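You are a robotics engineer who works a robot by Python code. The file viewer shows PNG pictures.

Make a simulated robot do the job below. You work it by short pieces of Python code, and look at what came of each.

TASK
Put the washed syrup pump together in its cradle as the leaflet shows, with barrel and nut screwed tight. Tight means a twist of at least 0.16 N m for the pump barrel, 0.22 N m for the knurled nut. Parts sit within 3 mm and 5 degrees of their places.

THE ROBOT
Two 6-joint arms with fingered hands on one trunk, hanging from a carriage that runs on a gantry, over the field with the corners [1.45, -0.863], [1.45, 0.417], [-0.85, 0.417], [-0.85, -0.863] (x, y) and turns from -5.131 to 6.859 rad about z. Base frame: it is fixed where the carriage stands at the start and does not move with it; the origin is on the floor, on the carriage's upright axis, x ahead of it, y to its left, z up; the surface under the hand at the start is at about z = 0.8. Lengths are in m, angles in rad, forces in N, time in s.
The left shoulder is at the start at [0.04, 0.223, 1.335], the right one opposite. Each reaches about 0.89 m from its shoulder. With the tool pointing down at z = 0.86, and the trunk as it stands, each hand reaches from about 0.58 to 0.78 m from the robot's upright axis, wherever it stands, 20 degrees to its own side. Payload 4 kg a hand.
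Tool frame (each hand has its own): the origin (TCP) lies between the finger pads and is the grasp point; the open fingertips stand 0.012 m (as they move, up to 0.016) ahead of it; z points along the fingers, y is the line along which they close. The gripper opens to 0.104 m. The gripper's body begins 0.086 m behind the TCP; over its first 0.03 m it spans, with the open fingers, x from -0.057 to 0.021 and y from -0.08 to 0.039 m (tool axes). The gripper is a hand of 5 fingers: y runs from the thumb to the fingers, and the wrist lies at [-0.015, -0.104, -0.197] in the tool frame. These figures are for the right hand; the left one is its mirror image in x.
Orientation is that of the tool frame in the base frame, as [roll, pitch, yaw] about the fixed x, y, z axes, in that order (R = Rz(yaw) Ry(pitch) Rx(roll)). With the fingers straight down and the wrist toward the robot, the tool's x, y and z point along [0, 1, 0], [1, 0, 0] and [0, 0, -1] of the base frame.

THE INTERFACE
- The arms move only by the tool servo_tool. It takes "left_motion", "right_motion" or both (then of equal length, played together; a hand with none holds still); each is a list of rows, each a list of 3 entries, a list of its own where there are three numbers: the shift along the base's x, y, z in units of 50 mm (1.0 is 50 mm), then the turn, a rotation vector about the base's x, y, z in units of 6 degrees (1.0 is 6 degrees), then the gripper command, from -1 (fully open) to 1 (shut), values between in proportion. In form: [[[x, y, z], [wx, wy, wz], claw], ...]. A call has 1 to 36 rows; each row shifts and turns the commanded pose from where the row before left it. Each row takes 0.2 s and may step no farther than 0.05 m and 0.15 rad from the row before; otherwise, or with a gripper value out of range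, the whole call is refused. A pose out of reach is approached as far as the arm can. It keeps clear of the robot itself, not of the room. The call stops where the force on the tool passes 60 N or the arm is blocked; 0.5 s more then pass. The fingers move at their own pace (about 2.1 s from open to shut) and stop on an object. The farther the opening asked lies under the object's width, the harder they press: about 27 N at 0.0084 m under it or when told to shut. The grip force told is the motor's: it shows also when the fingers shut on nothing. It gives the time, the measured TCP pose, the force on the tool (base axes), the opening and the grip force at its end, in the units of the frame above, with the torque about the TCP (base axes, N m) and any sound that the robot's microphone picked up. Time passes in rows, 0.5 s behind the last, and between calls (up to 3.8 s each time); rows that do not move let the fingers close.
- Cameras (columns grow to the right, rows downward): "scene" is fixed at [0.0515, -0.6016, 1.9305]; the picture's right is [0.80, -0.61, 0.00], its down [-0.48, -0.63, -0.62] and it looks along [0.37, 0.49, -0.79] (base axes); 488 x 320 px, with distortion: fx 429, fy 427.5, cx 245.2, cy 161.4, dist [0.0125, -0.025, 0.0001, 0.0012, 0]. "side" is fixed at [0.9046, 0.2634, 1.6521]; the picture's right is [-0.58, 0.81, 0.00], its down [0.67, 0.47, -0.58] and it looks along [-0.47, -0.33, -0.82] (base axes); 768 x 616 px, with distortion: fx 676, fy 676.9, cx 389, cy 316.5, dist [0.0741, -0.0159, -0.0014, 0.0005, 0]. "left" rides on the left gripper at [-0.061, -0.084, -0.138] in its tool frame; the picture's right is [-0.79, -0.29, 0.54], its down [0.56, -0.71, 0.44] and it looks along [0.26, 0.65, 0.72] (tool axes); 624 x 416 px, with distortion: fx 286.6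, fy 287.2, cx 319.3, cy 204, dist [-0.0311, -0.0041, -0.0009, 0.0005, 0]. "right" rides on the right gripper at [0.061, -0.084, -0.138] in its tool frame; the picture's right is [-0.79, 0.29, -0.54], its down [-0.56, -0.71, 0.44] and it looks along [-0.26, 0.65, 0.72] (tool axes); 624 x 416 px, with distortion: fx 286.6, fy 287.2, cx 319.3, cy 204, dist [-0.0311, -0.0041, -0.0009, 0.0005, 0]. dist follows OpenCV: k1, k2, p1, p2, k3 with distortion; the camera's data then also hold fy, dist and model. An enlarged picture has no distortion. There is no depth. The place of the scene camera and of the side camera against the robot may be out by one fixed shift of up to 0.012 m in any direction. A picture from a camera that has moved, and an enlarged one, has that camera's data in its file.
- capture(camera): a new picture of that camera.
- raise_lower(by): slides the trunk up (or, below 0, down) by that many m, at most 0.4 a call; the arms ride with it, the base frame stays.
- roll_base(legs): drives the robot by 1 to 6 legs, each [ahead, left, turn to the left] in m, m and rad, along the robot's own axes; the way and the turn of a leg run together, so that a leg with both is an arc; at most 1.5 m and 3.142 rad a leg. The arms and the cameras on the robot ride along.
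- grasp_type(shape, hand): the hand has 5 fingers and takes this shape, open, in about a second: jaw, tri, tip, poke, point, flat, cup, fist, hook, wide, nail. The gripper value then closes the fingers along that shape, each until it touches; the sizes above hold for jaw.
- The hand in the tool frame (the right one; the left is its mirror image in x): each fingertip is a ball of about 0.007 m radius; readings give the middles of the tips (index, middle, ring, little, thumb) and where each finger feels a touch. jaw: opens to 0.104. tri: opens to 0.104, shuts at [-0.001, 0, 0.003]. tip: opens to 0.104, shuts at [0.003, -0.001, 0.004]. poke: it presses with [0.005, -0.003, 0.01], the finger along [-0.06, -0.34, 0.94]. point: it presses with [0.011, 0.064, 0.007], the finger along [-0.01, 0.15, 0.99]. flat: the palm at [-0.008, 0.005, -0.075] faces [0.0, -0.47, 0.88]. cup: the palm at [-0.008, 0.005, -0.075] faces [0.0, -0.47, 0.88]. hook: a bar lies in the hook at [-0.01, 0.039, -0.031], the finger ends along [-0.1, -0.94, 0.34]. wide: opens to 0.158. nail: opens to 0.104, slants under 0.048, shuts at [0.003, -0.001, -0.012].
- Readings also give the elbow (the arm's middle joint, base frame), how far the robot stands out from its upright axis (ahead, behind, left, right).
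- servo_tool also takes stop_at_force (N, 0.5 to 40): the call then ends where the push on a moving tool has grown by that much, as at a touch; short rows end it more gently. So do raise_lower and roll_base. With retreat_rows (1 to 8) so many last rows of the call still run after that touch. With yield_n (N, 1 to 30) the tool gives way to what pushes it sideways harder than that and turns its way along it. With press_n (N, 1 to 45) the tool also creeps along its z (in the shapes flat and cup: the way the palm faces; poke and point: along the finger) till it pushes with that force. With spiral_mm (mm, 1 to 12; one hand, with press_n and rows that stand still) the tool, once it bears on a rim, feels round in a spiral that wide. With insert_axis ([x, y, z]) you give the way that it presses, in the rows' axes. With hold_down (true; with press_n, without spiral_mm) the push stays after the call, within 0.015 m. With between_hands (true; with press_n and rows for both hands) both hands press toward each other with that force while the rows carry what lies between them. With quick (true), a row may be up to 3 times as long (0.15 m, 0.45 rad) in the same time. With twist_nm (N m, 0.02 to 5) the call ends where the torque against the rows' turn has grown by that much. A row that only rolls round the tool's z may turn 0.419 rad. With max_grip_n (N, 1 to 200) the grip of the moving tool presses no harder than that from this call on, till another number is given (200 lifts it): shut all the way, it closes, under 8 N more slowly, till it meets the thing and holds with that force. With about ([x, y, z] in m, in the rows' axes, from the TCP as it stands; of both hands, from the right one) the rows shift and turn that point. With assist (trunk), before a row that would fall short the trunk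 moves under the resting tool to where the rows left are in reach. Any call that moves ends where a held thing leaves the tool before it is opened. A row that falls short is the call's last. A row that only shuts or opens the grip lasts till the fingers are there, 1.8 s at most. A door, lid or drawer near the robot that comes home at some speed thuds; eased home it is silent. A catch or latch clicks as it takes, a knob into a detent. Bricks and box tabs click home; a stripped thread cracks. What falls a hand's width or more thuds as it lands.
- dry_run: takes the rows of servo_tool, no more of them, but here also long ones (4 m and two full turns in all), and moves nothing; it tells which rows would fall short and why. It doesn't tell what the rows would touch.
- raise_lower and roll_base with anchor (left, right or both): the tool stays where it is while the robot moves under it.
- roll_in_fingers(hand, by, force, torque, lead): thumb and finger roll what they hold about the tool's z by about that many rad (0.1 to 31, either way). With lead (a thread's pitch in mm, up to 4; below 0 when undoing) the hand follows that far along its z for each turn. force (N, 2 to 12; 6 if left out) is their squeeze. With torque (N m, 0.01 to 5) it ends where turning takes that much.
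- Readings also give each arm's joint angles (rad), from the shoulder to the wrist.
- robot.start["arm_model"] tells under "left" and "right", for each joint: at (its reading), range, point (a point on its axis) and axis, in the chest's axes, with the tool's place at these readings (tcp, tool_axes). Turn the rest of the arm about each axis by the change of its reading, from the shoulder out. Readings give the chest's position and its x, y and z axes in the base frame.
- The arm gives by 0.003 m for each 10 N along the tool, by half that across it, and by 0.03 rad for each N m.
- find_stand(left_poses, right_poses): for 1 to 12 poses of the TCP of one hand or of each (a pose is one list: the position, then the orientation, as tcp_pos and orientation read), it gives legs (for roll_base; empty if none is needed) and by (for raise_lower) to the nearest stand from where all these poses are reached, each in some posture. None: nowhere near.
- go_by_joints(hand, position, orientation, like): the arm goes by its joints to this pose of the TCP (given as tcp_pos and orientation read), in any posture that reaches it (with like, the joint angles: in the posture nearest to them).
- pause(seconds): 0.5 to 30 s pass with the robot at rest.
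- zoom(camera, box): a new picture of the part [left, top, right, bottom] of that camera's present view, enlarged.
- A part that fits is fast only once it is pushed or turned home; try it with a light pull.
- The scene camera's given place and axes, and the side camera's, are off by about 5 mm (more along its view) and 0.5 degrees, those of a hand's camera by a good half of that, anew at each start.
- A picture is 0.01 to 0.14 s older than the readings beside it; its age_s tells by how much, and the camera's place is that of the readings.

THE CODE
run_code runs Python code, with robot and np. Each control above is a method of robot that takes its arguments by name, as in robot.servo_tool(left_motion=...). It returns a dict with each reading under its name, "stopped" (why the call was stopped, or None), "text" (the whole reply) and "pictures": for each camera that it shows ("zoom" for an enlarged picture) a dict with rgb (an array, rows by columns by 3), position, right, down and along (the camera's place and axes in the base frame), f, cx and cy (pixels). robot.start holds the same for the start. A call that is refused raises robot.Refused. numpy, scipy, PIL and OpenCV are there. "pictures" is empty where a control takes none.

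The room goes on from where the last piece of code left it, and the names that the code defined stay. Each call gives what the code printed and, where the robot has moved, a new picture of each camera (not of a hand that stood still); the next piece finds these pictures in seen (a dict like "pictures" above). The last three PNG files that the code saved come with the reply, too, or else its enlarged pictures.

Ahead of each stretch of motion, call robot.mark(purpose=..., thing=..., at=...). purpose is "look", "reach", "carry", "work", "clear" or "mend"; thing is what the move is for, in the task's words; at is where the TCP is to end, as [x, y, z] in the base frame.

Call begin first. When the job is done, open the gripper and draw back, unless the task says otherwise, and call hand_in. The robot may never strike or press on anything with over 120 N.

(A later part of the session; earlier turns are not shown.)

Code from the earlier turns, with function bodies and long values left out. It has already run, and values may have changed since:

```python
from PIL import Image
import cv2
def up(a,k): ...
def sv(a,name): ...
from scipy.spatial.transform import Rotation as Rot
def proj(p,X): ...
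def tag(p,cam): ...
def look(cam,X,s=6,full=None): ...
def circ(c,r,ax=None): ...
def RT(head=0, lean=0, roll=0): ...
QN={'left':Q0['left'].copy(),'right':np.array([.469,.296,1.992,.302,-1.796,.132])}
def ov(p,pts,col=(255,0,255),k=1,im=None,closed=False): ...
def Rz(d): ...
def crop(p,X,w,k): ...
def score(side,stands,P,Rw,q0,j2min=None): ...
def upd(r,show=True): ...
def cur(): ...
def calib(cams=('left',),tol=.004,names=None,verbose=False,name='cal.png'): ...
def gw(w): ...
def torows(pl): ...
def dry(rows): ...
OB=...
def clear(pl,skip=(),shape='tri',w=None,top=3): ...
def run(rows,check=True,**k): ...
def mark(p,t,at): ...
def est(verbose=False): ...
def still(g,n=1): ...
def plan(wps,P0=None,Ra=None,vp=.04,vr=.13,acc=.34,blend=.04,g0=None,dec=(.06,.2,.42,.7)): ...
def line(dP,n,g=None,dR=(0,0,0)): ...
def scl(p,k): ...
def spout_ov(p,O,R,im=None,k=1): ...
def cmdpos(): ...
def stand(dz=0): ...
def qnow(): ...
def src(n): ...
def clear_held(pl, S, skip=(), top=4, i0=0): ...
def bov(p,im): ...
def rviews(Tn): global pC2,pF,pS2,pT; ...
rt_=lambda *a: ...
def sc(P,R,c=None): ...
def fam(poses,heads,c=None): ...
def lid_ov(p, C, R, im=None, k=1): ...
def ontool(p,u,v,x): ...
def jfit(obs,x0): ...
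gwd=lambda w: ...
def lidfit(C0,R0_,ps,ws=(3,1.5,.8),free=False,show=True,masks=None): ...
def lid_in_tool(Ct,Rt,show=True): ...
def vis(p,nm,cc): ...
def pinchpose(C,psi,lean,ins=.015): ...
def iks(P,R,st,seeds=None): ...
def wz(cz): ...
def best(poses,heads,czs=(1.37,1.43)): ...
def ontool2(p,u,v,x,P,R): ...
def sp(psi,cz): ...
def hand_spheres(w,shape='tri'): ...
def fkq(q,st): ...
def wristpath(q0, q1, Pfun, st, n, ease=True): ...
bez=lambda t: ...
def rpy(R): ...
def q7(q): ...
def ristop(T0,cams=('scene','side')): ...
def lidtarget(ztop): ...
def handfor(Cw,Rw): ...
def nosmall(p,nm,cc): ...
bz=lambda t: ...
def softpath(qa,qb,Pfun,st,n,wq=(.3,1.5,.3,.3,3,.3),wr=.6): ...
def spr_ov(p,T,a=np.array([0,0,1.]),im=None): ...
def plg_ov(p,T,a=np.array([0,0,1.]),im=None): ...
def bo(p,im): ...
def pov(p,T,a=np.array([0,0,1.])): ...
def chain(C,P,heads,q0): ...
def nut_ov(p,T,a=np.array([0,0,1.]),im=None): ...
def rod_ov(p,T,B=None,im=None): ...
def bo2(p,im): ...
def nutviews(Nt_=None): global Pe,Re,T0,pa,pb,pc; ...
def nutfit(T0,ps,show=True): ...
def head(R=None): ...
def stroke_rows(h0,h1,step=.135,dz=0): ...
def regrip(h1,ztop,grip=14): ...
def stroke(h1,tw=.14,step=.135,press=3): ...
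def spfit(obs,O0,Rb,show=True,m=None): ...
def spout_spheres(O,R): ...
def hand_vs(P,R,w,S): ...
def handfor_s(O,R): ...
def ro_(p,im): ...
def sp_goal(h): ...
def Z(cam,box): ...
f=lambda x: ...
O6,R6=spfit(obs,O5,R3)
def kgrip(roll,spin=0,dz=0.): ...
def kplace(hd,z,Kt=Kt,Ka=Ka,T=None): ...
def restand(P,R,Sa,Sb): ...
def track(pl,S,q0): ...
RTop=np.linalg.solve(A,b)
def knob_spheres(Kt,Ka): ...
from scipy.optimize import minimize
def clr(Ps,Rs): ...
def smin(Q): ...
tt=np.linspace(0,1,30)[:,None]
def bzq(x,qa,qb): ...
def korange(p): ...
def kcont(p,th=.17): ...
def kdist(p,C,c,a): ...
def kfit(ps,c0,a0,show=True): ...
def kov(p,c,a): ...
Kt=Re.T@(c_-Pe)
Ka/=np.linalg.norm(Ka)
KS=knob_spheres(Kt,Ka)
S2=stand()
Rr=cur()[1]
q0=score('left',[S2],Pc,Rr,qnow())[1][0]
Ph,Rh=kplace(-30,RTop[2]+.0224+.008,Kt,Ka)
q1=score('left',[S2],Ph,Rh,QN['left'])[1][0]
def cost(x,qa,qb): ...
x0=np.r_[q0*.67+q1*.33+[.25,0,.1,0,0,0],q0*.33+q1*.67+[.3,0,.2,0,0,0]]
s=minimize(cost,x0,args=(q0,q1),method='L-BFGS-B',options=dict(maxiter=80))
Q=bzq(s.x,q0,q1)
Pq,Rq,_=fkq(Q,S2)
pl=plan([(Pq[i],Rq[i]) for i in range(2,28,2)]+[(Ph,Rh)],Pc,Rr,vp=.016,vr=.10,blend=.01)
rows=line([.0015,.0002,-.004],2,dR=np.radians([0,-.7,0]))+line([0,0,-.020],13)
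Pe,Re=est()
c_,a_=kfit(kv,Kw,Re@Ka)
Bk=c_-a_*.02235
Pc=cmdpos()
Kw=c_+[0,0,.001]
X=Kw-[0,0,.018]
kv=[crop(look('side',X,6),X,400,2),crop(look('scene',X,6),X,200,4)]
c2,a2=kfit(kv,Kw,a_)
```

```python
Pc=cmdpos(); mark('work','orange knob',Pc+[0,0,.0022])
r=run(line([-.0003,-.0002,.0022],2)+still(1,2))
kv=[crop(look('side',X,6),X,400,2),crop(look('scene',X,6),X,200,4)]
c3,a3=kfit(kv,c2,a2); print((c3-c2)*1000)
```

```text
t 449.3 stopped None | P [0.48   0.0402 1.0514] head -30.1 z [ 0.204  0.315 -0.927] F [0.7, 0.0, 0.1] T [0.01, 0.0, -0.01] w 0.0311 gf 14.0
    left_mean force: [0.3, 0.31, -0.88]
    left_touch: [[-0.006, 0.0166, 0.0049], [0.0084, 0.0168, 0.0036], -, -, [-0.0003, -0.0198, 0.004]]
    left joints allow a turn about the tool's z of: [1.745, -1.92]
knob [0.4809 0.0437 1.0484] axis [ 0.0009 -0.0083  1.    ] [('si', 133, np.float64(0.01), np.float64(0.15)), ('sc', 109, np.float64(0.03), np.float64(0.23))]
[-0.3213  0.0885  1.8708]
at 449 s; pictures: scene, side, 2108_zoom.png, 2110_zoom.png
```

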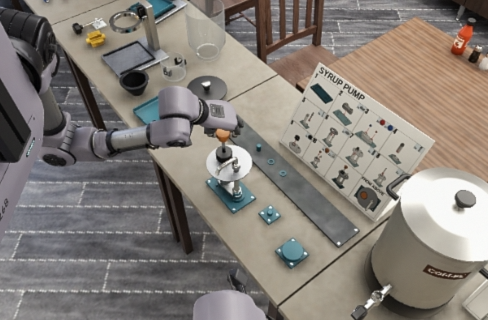

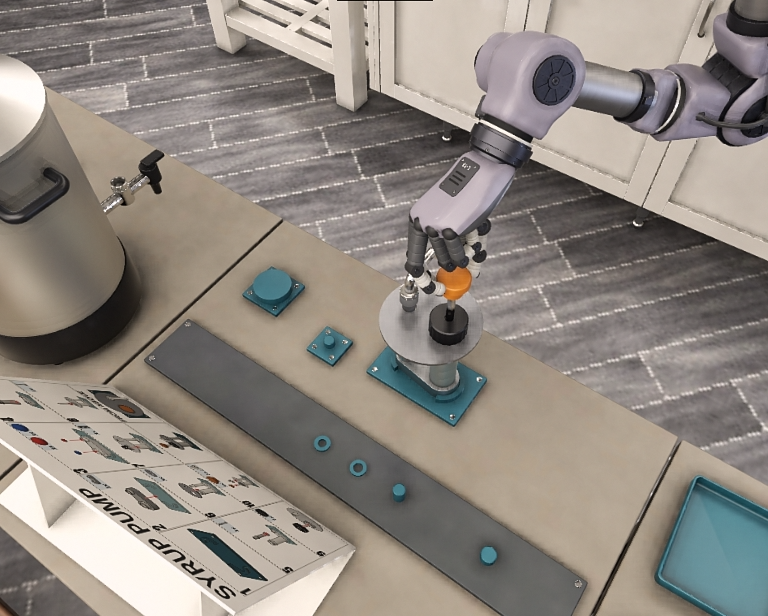

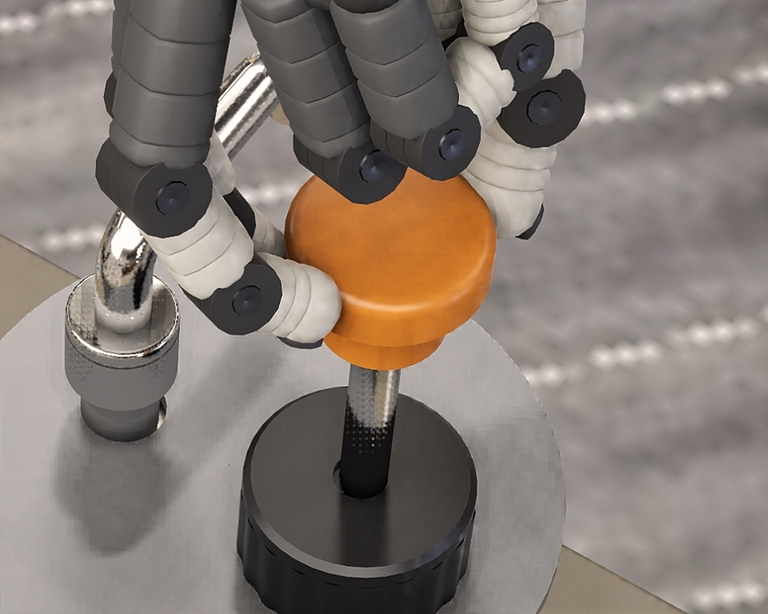

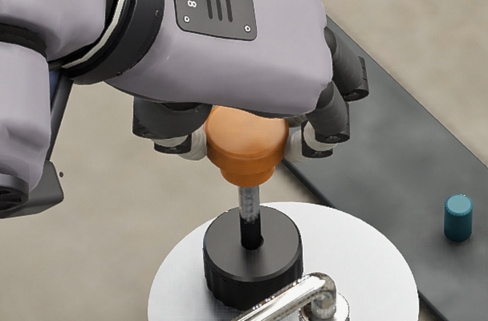

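```python
import glob,os
f1=glob.glob('**/2097_zoom.png',recursive=True) or glob.glob('/tmp/**/2097_zoom.png',recursive=True); print(f1,os.getcwd())
if f1:
    A=np.asarray(Image.open(f1[0]).convert('RGB')); B=np.asarray(Image.open(f1[0].replace('2097','2108')).convert('RGB'))
    a=A[360:510,325:415]; b=B[360:510,325:415]
    sv(np.hstack([up(a,6),up(b,6)]),'f0.png')
    hp=lambda x:(lambda g:g-cv2.GaussianBlur(g,(0,0),2))(x.astype(np.float32).mean(2))
    T=hp(A)[385:450,352:385]; M=cv2.matchTemplate(hp(B)[370:465,344:393],T,cv2.TM_CCOEFF_NORMED)
    for k in np.argsort(-M.ravel())[:6]: i,j=np.unravel_index(k,M.shape); print(i-15,j-8,M[i,j].round(2))
    p=look('side',X,6); print('expected px shift',proj(p,np.array([.481,.0436,1.0019]))-proj(p,np.array([.4813,.0435,1.0])))
```

```text
['pics/2097_zoom.png'] /workdir/runs/start0
0 0 0.63
6 0 0.51
0 1 0.48
-6 1 0.46
-6 0 0.46
7 0 0.46
expected px shift [ 1.9002 -6.4111]
at 449 s; pictures: f0.png
```

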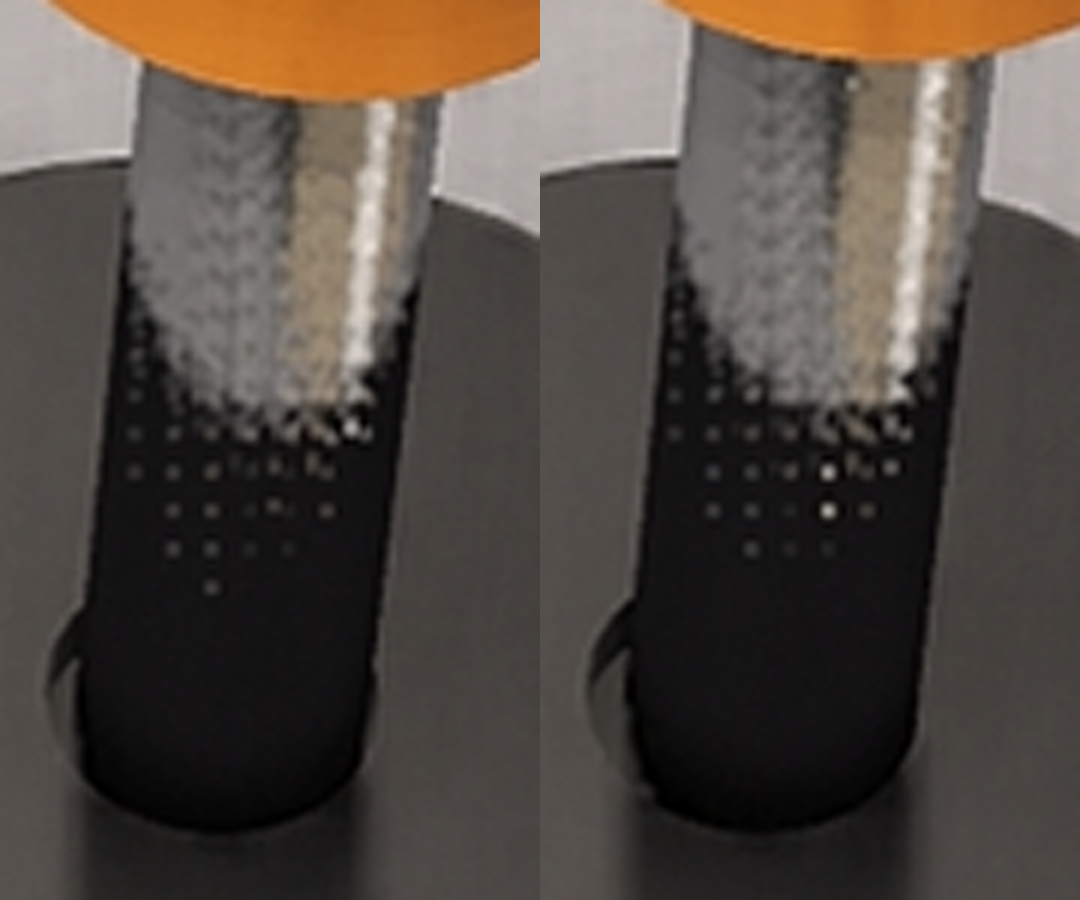

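```python
r=upd(robot.pause(seconds=1.5))
```

```text
t 450.8 stopped None | P [0.48   0.0401 1.0515] head -30.1 z [ 0.204  0.315 -0.927] F [0.2, -0.3, -0.9] T [-0.01, 0.04, -0.01] w 0.0311 gf 14.0
    left_mean force: [0.11, -0.2, -1.11]
    left_touch: [[-0.0058, 0.0169, 0.0053], [0.009, 0.0174, 0.0041], -, -, [-0.0006, -0.0193, 0.0044]]
at 451 s; pictures: scene, side
```

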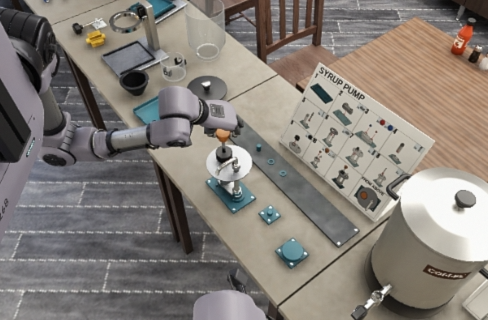

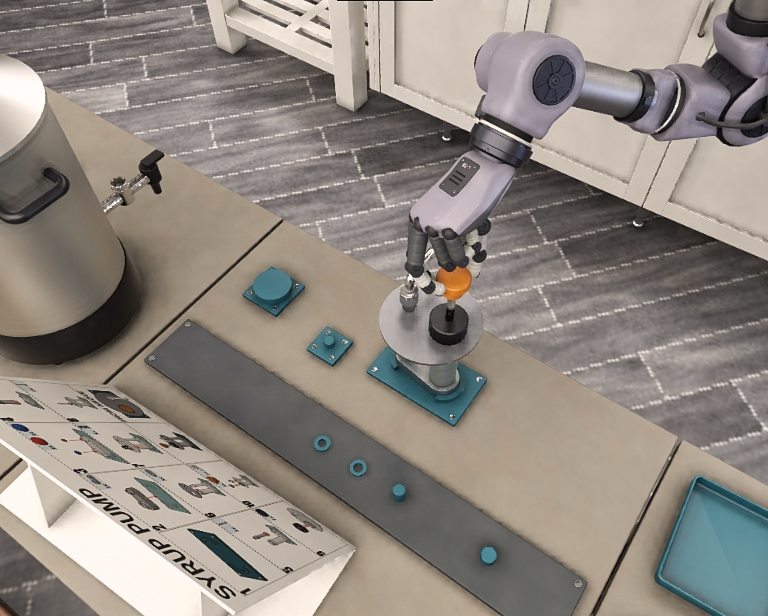

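```python
OB['knobP']=('c',.481,.0436,.020,1.024,1.053); OB.pop('knob',None)
Pc=cmdpos(); Rr=cur()[1]; S2=stand(); P0=Pc-[0,0,.001]
for Pf,Rf in (([.42,.10,1.12],Rr),([.40,.02,1.11],Rr),([.38,-.02,1.11],Rr),([.37,-.05,1.12],Rr),([.50,.14,1.13],Rr),([.36,-.06,1.12],RT(-35,0,5)),([.40,.0,1.13],RT(-30,15,10))):
    pl=plan([(P0+[-.004,-.006,.035],Rr,gw(.07)),(np.array(Pf),Rf,-1)],P0,Rr,g0=gw(.056),vp=.025,vr=.1,blend=.03)
    ms,q=track(pl,S2,qnow()); print(Pf,ms.min().round(2),q.round(2),dry(torows(pl))[:60],clear(pl,top=3),clear(pl[-1:],top=2))
```

```text
[0.42, 0.1, 1.12] -1.0 [-0.5   0.36  2.51 -0.25 -1.53  0.25] left hand would fall short: row 6, 7, 8 (row 6: joint 3 at i [('knobP', np.float64(6.8), 0), ('rod', np.float64(22.9), 0), ('spoutV', np.float64(39.1), 0)] [('knobP', np.float64(56.1), 0), ('rod', np.float64(71.3), 0)]
[0.4, 0.02, 1.11] -0.33 [-0.25 -0.34  2.45 -0.61 -1.42 -0.31] left hand would fall short: row 6, 7, 8 (row 6: the arm woul [('knobP', np.float64(6.8), 0), ('rod', np.float64(22.9), 0), ('spoutV', np.float64(39.1), 0)] [('knobP', np.float64(60.8), 0), ('rod', np.float64(78.7), 0)]
[0.38, -0.02, 1.11] -1.0 [-0.21 -0.4   2.4  -0.8  -1.25 -0.49] left hand would fall short: row 5, 6, 7, 8, 9 (row 5: the ar [('knobP', np.float64(6.8), 0), ('rod', np.float64(22.9), 0), ('spoutV', np.float64(39.1), 0)] [('knobP', np.float64(89.4), 0), ('spoutH', np.float64(89.4), 0)]
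[0.37, -0.05, 1.12] -1.0 [-0.25 -0.4   2.29 -1.5  -0.49 -0.7 ] left hand would fall short: row 5, 6, 7, 8, 9, 10 (row 5: th [('knobP', np.float64(6.8), 0), ('rod', np.float64(22.9), 0), ('spoutV', np.float64(39.1), 0)] [('spoutH', np.float64(110.3), 0), ('spoutV', np.float64(119.9), 0)]
[0.5, 0.14, 1.13] -1.0 [-0.59  0.99  2.44  0.08 -1.38  0.78] left hand would fall short: row 7, 8, 9 (row 7: the arm can' [('knobP', np.float64(6.8), 0), ('rod', np.float64(22.9), 0), ('spoutV', np.float64(39.1), 0)] [('knobP', np.float64(91.8), 0), ('rod', np.float64(111.9), 0)]
[0.36, -0.06, 1.12] -1.0 [-0.13 -0.4   2.49 -0.5  -1.58 -0.43] left hand would fall short: row 6, 7, 8, 9, 10 (row 6: the a [('knobP', np.float64(6.8), 0), ('rod', np.float64(22.9), 0), ('spoutV', np.float64(39.1), 0)] [('spoutH', np.float64(112.9), 0), ('spoutV', np.float64(126.8), 0)]
[0.4, 0.0, 1.13] -1.0 [-0.38 -0.29  2.51 -0.37 -1.23 -0.16] left hand would fall short: row 6, 7, 8 (row 6: joint 3 at i [('knobP', np.float64(6.8), 0), ('rod', np.float64(22.9), 0), ('spoutV', np.float64(39.1), 0)] [('knobP', np.float64(97.4), 0), ('spoutH', np.float64(109.2), 0)]
at 451 s; pictures: scene, side
```

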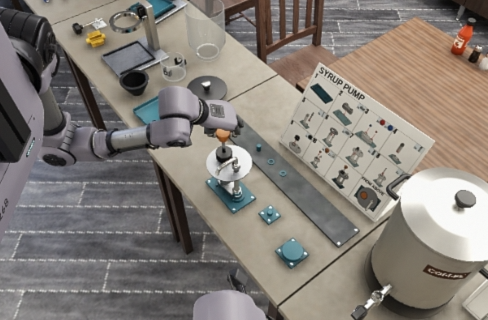

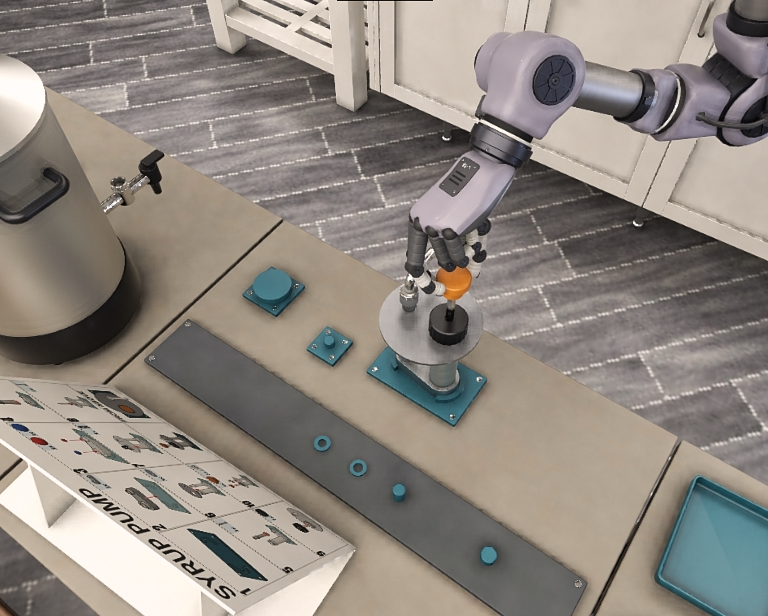

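```python
Pf=P0+[0,-.004,.052]
pl=plan([(P0+[-.001,-.002,.025],Rr,gw(.075)),(Pf,Rr,-1)],P0,Rr,g0=gw(.056),vp=.018,vr=.1,blend=.02)
rows=line([0,0,-.001],1)+still(gw(.056),1)+torows(pl); print(dry(rows)[:100],track(pl,S2,qnow())[0].round(2),clear(pl))
mark('clear','orange knob',Pf)
r=run(rows)
P,R=cur(); h=np.radians(stand()[2]); dB=-.17*np.array([np.cos(h),np.sin(h),0]); cl=clear([(P+dB*t,R,-1) for t in np.linspace(0,1,15)]); print(cl)
kv=[crop(look('side',X,6),X,400,2),crop(look('scene',X,6),X,200,4)]
c4,a4=kfit(kv,c2,a2); print((c4-c3)*1000)
```

```text
every row is in reach [0.31 0.3  0.27 0.24 0.22 0.2  0.2  0.2 ] [('knobP', np.float64(6.8), 0), ('rod', np.float64(22.9), 0), ('spoutV', np.float64(39.1), 0)]
t 458.7 stopped None | P [0.4792 0.0349 1.101 ] head -30.0 z [ 0.203  0.318 -0.926] F [0.3, 0.4, -0.1] T [-0.01, 0.02, 0.03] w 0.0986 gf 0.1
    left joints allow a turn about the tool's z of: [1.571, -1.745]
[('knobP', np.float64(36.8), 4), ('rod', np.float64(49.9), 5), ('spoutV', np.float64(81.5), 2)]
knob [0.4799 0.0436 1.0467] axis [-0.0103 -0.0163  0.9998] [('si', 204, np.float64(-0.12), np.float64(0.18)), ('sc', 190, np.float64(-0.07), np.float64(0.16))]
[-1.0124 -0.1695 -1.7148]
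at 459 s; pictures: scene, left, side, 2132_zoom.png, 2134_zoom.png
```

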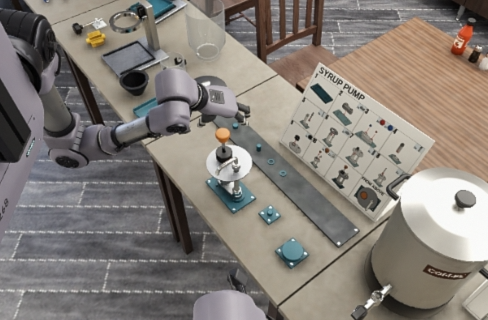

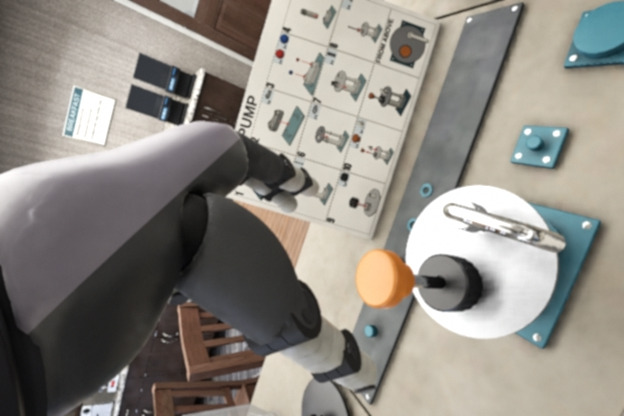

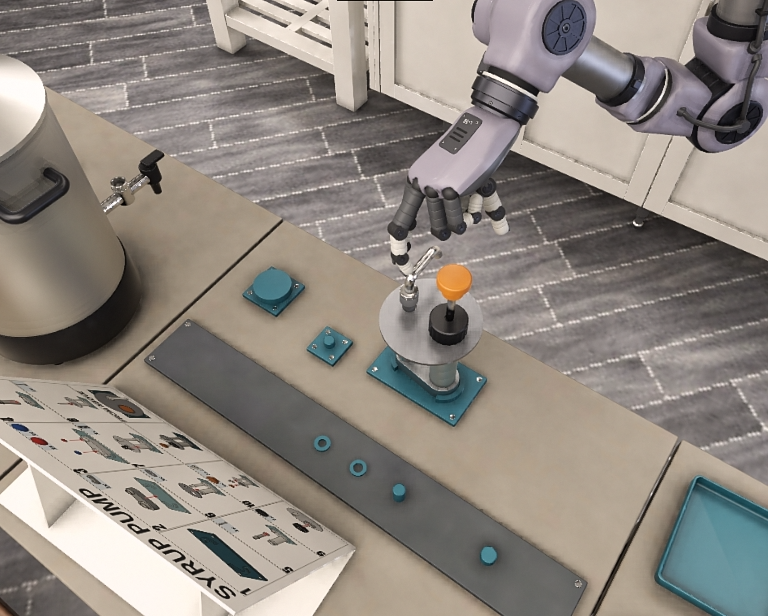

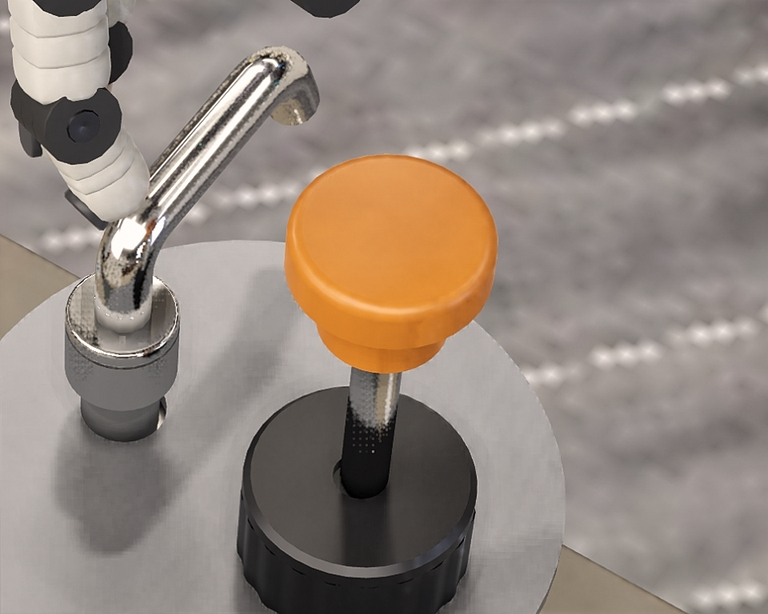

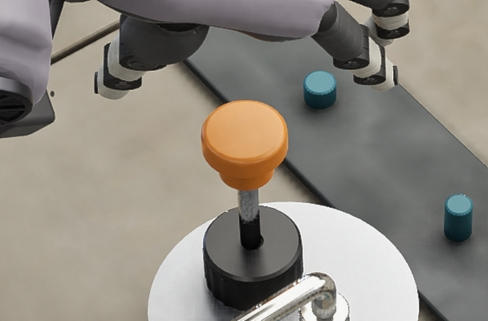

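```python
a=tag(Z('left',[330,5,450,85]),'left'); b=tag(Z('left',[270,10,450,240]),'left')
ra=np.rot90(np.asarray(a['rgb']),-1); rb=np.rot90(np.asarray(b['rgb']),-1)
sv(up(np.ascontiguousarray(ra),1.5),'f0.png'); sv(up(np.ascontiguousarray(rb),2),'f1.png')
s1=look('side',[.47,.02,.93],3); s2=look('scene',[.47,.02,.93],3)
h_=614; s2i=cv2.resize(np.asarray(s2['rgb']),(int(s2['rgb'].shape[1]*h_/s2['rgb'].shape[0]),h_),interpolation=cv2.INTER_CUBIC)
sv(np.hstack([np.asarray(s1['rgb'])[:h_],s2i]),'f2.png')
```

```text
at 459 s; pictures: f0.png, f1.png, f2.png
```

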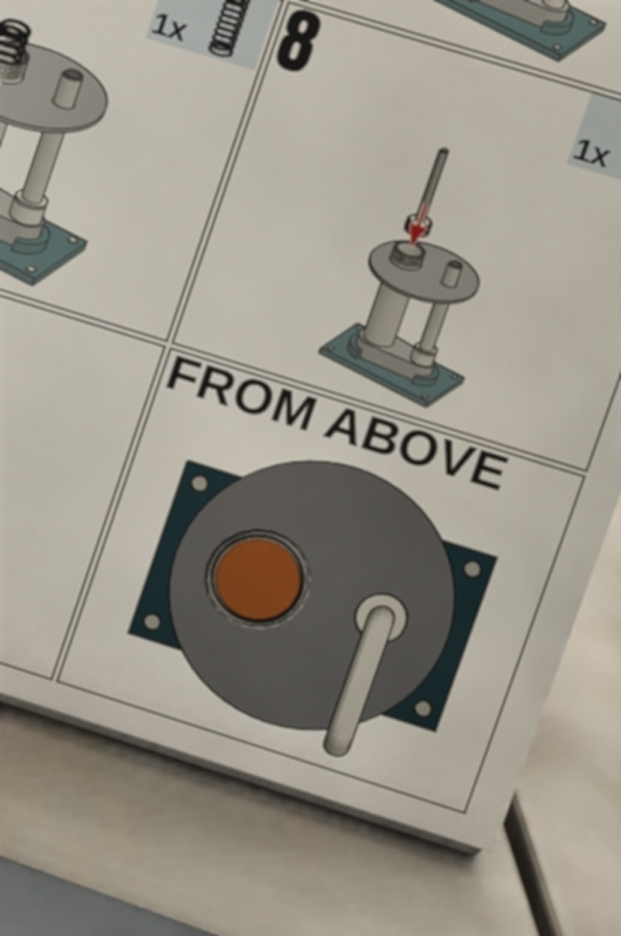

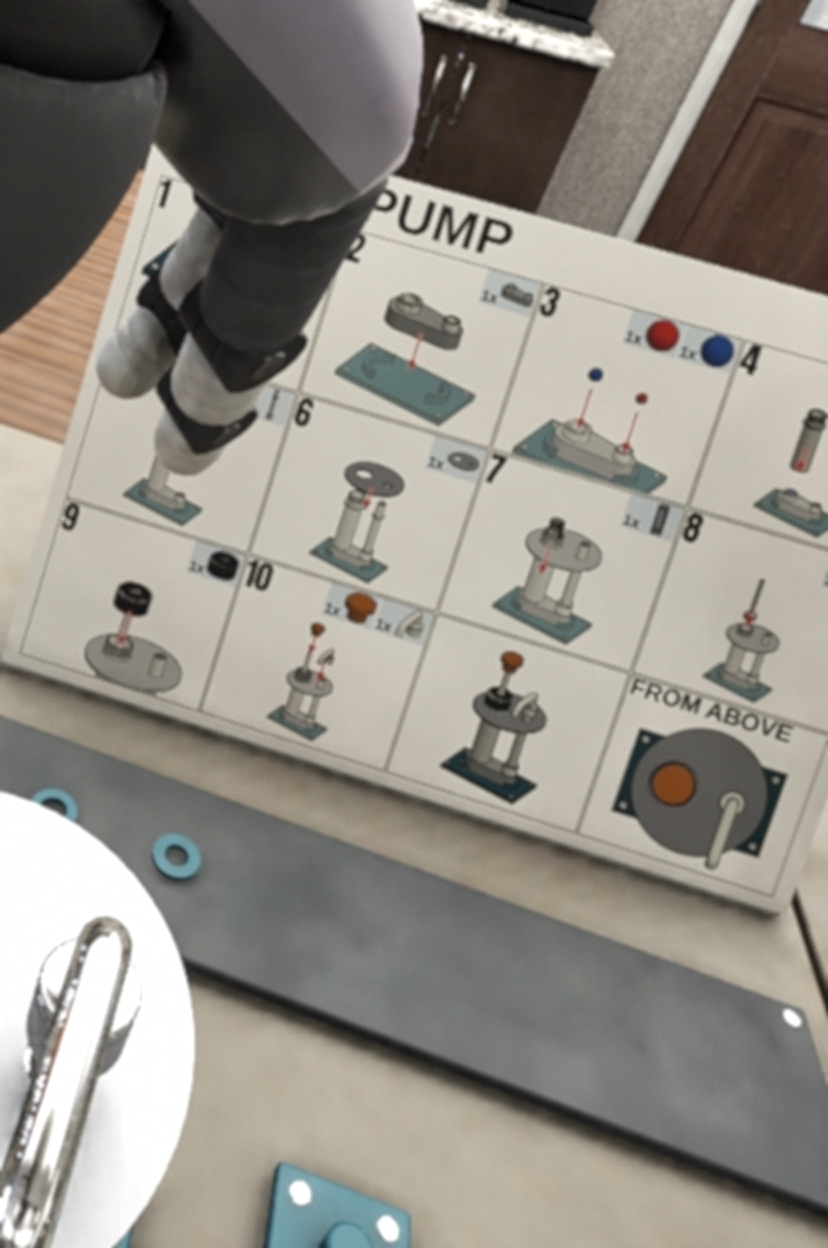

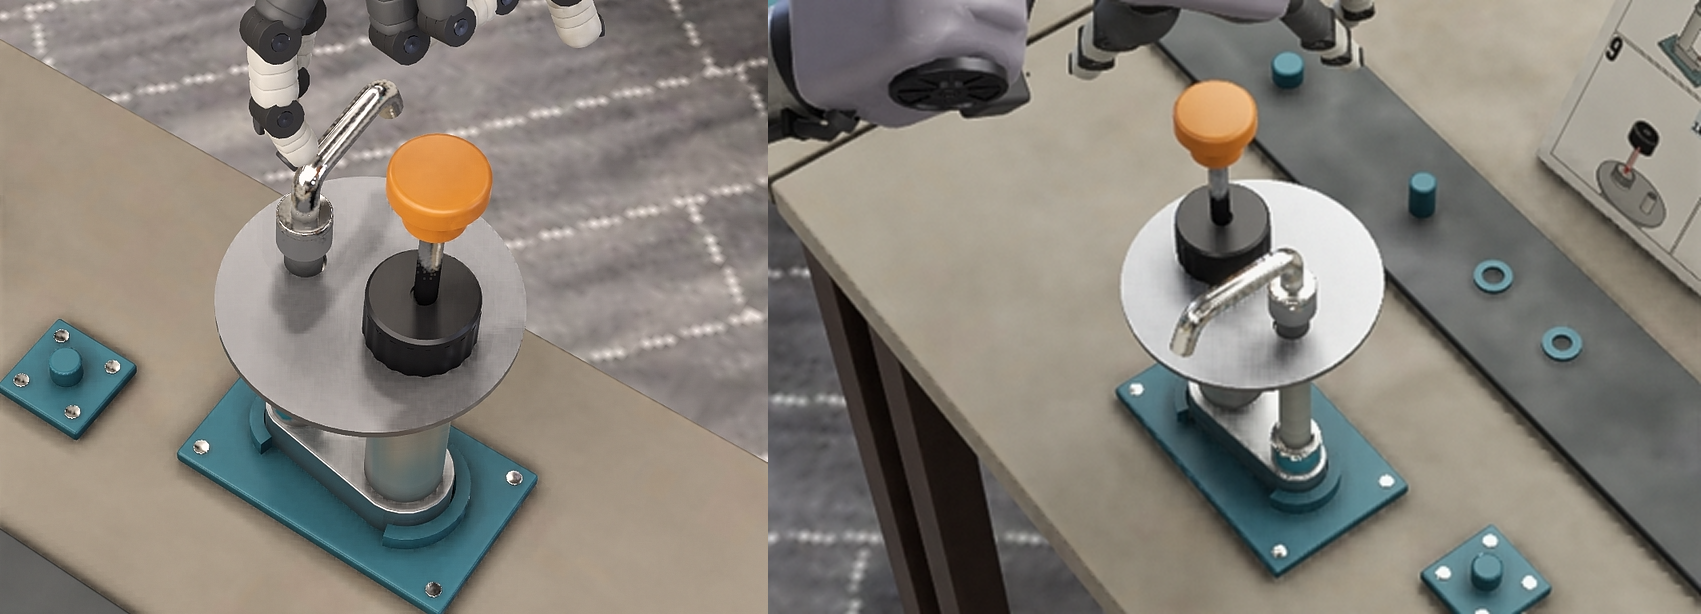

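```python
mark('clear','syrup pump',P+dB)
r=upd(robot.roll_base(legs=[[-.17,0.,0.]])); print(stand(),r['right_tcp_pos'],r['right_width'])
kv=[crop(look('side',X,6),X,400,2),crop(look('scene',X,6),X,200,4)]
c5,a5=kfit(kv,c4,a4)
ps=[look('scene',[.48,.0176,.96],5),look('side',[.48,.0176,.96],5)]
try: Cl,Rl=lidfit([.480,.0176,.9487],Rz(-1.3),ps,masks=lambda p,nm,cc: False if nm!='o' else None)
except Exception as e: print(e)
ims=[]
for p in ps:
    p=scl(p,2) if p['cam']=='scene' else scl(p,1.5)
    im=spout_ov(p,O6,R6,im=kov(p,c5,a5)); im=ov(p,circ([.4808,.043,.9723],.02257),(0,255,0),1,im,True); ims.append(im)
for i,im in enumerate(ims): sv(im,'f%d.png'%i)
```

```text
t 460.3 stopped None | P [0.3456 0.147  1.103 ] head -30.0 z [ 0.204  0.316 -0.927] F [-0.1, -0.2, 0.8] T [0.03, -0.02, -0.03] w 0.0986 gf 0.0
[-0.184, 0.0936, np.float64(-39.465175075486556), 1.4629] [0.0913, -0.4117, 1.201] 0.1038
knob [0.4799 0.0436 1.0467] axis [-0.0109 -0.0145  0.9998] [('si', 204, np.float64(-0.13), np.float64(0.17)), ('sc', 187, np.float64(-0.08), np.float64(0.17))]
C [0.4798 0.0178 0.9462] tilt deg [-0.   -0.06] yaw -3.7 [('sc', 'o', 73, 87, 0.07), ('si', 'o', 82, 88, 0.04)]
at 460 s; pictures: scene, right, left, side, f0.png, f1.png
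```

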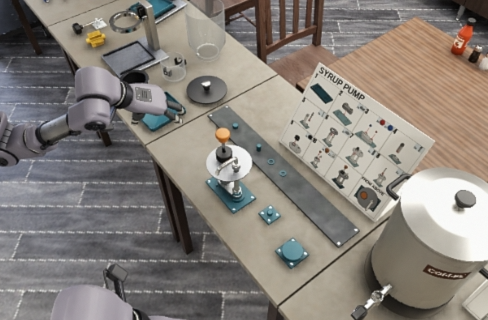

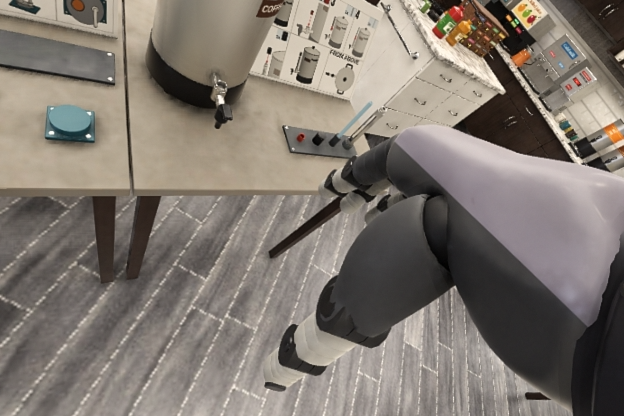

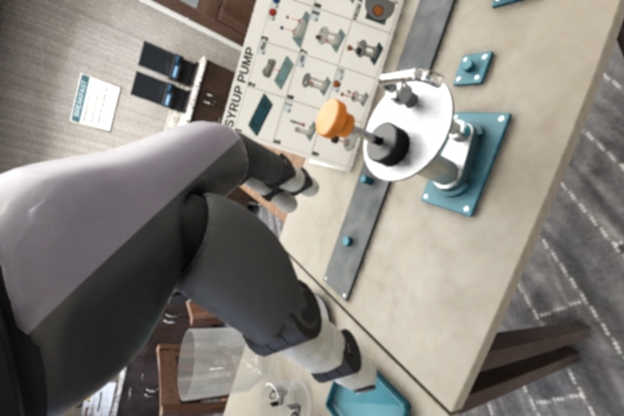

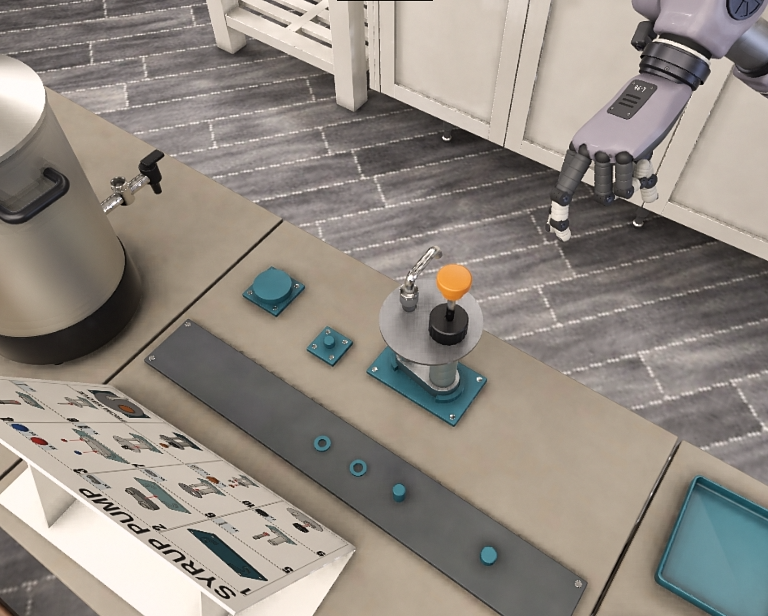

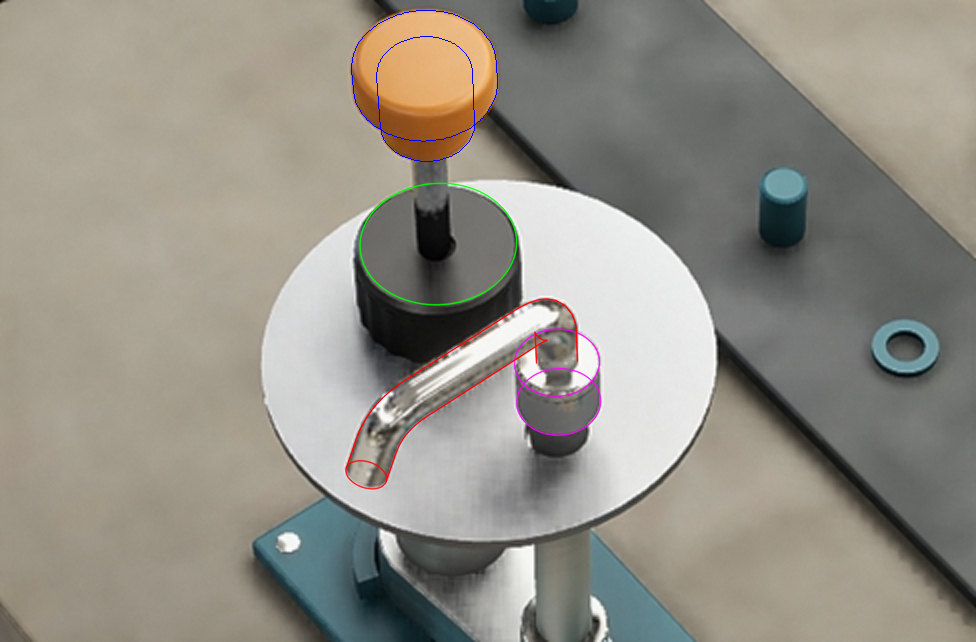

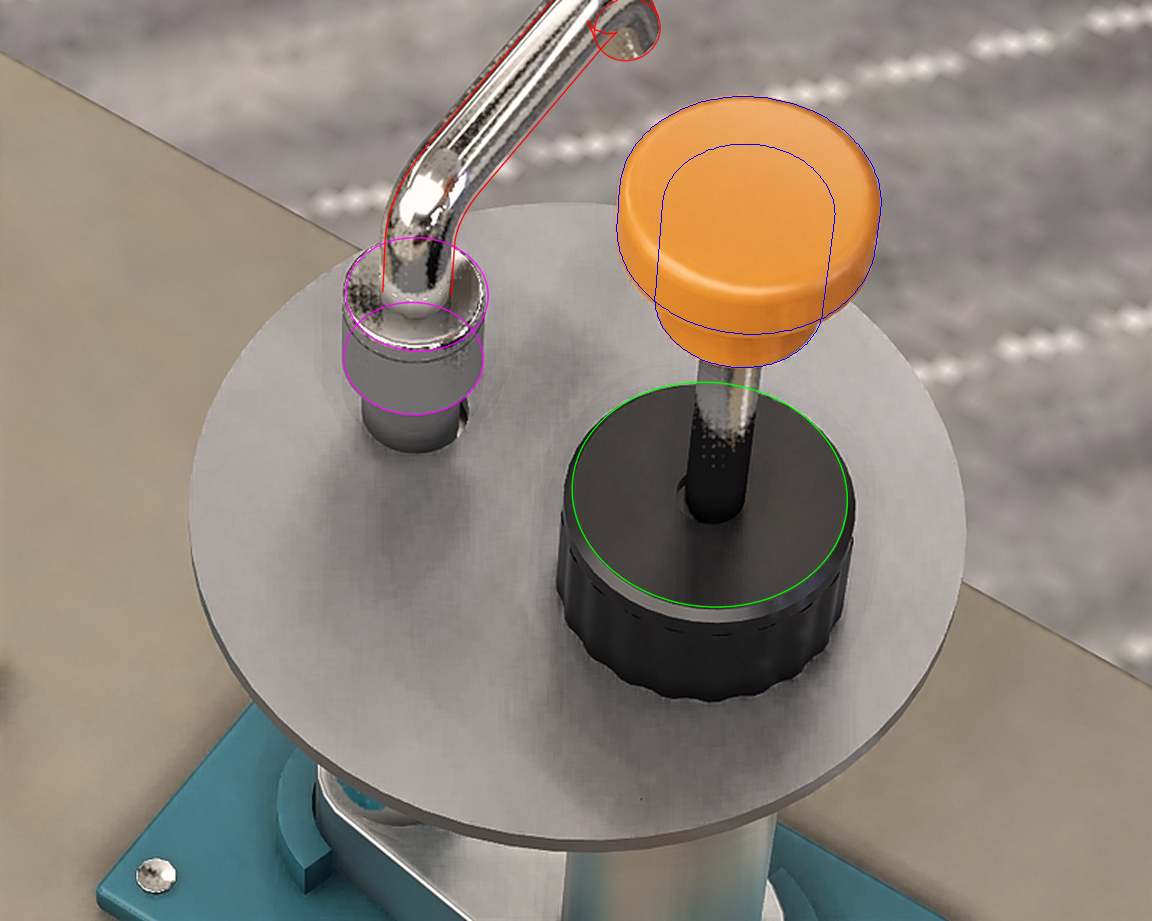

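Request:
hand_in()

```text
Handed in.
```

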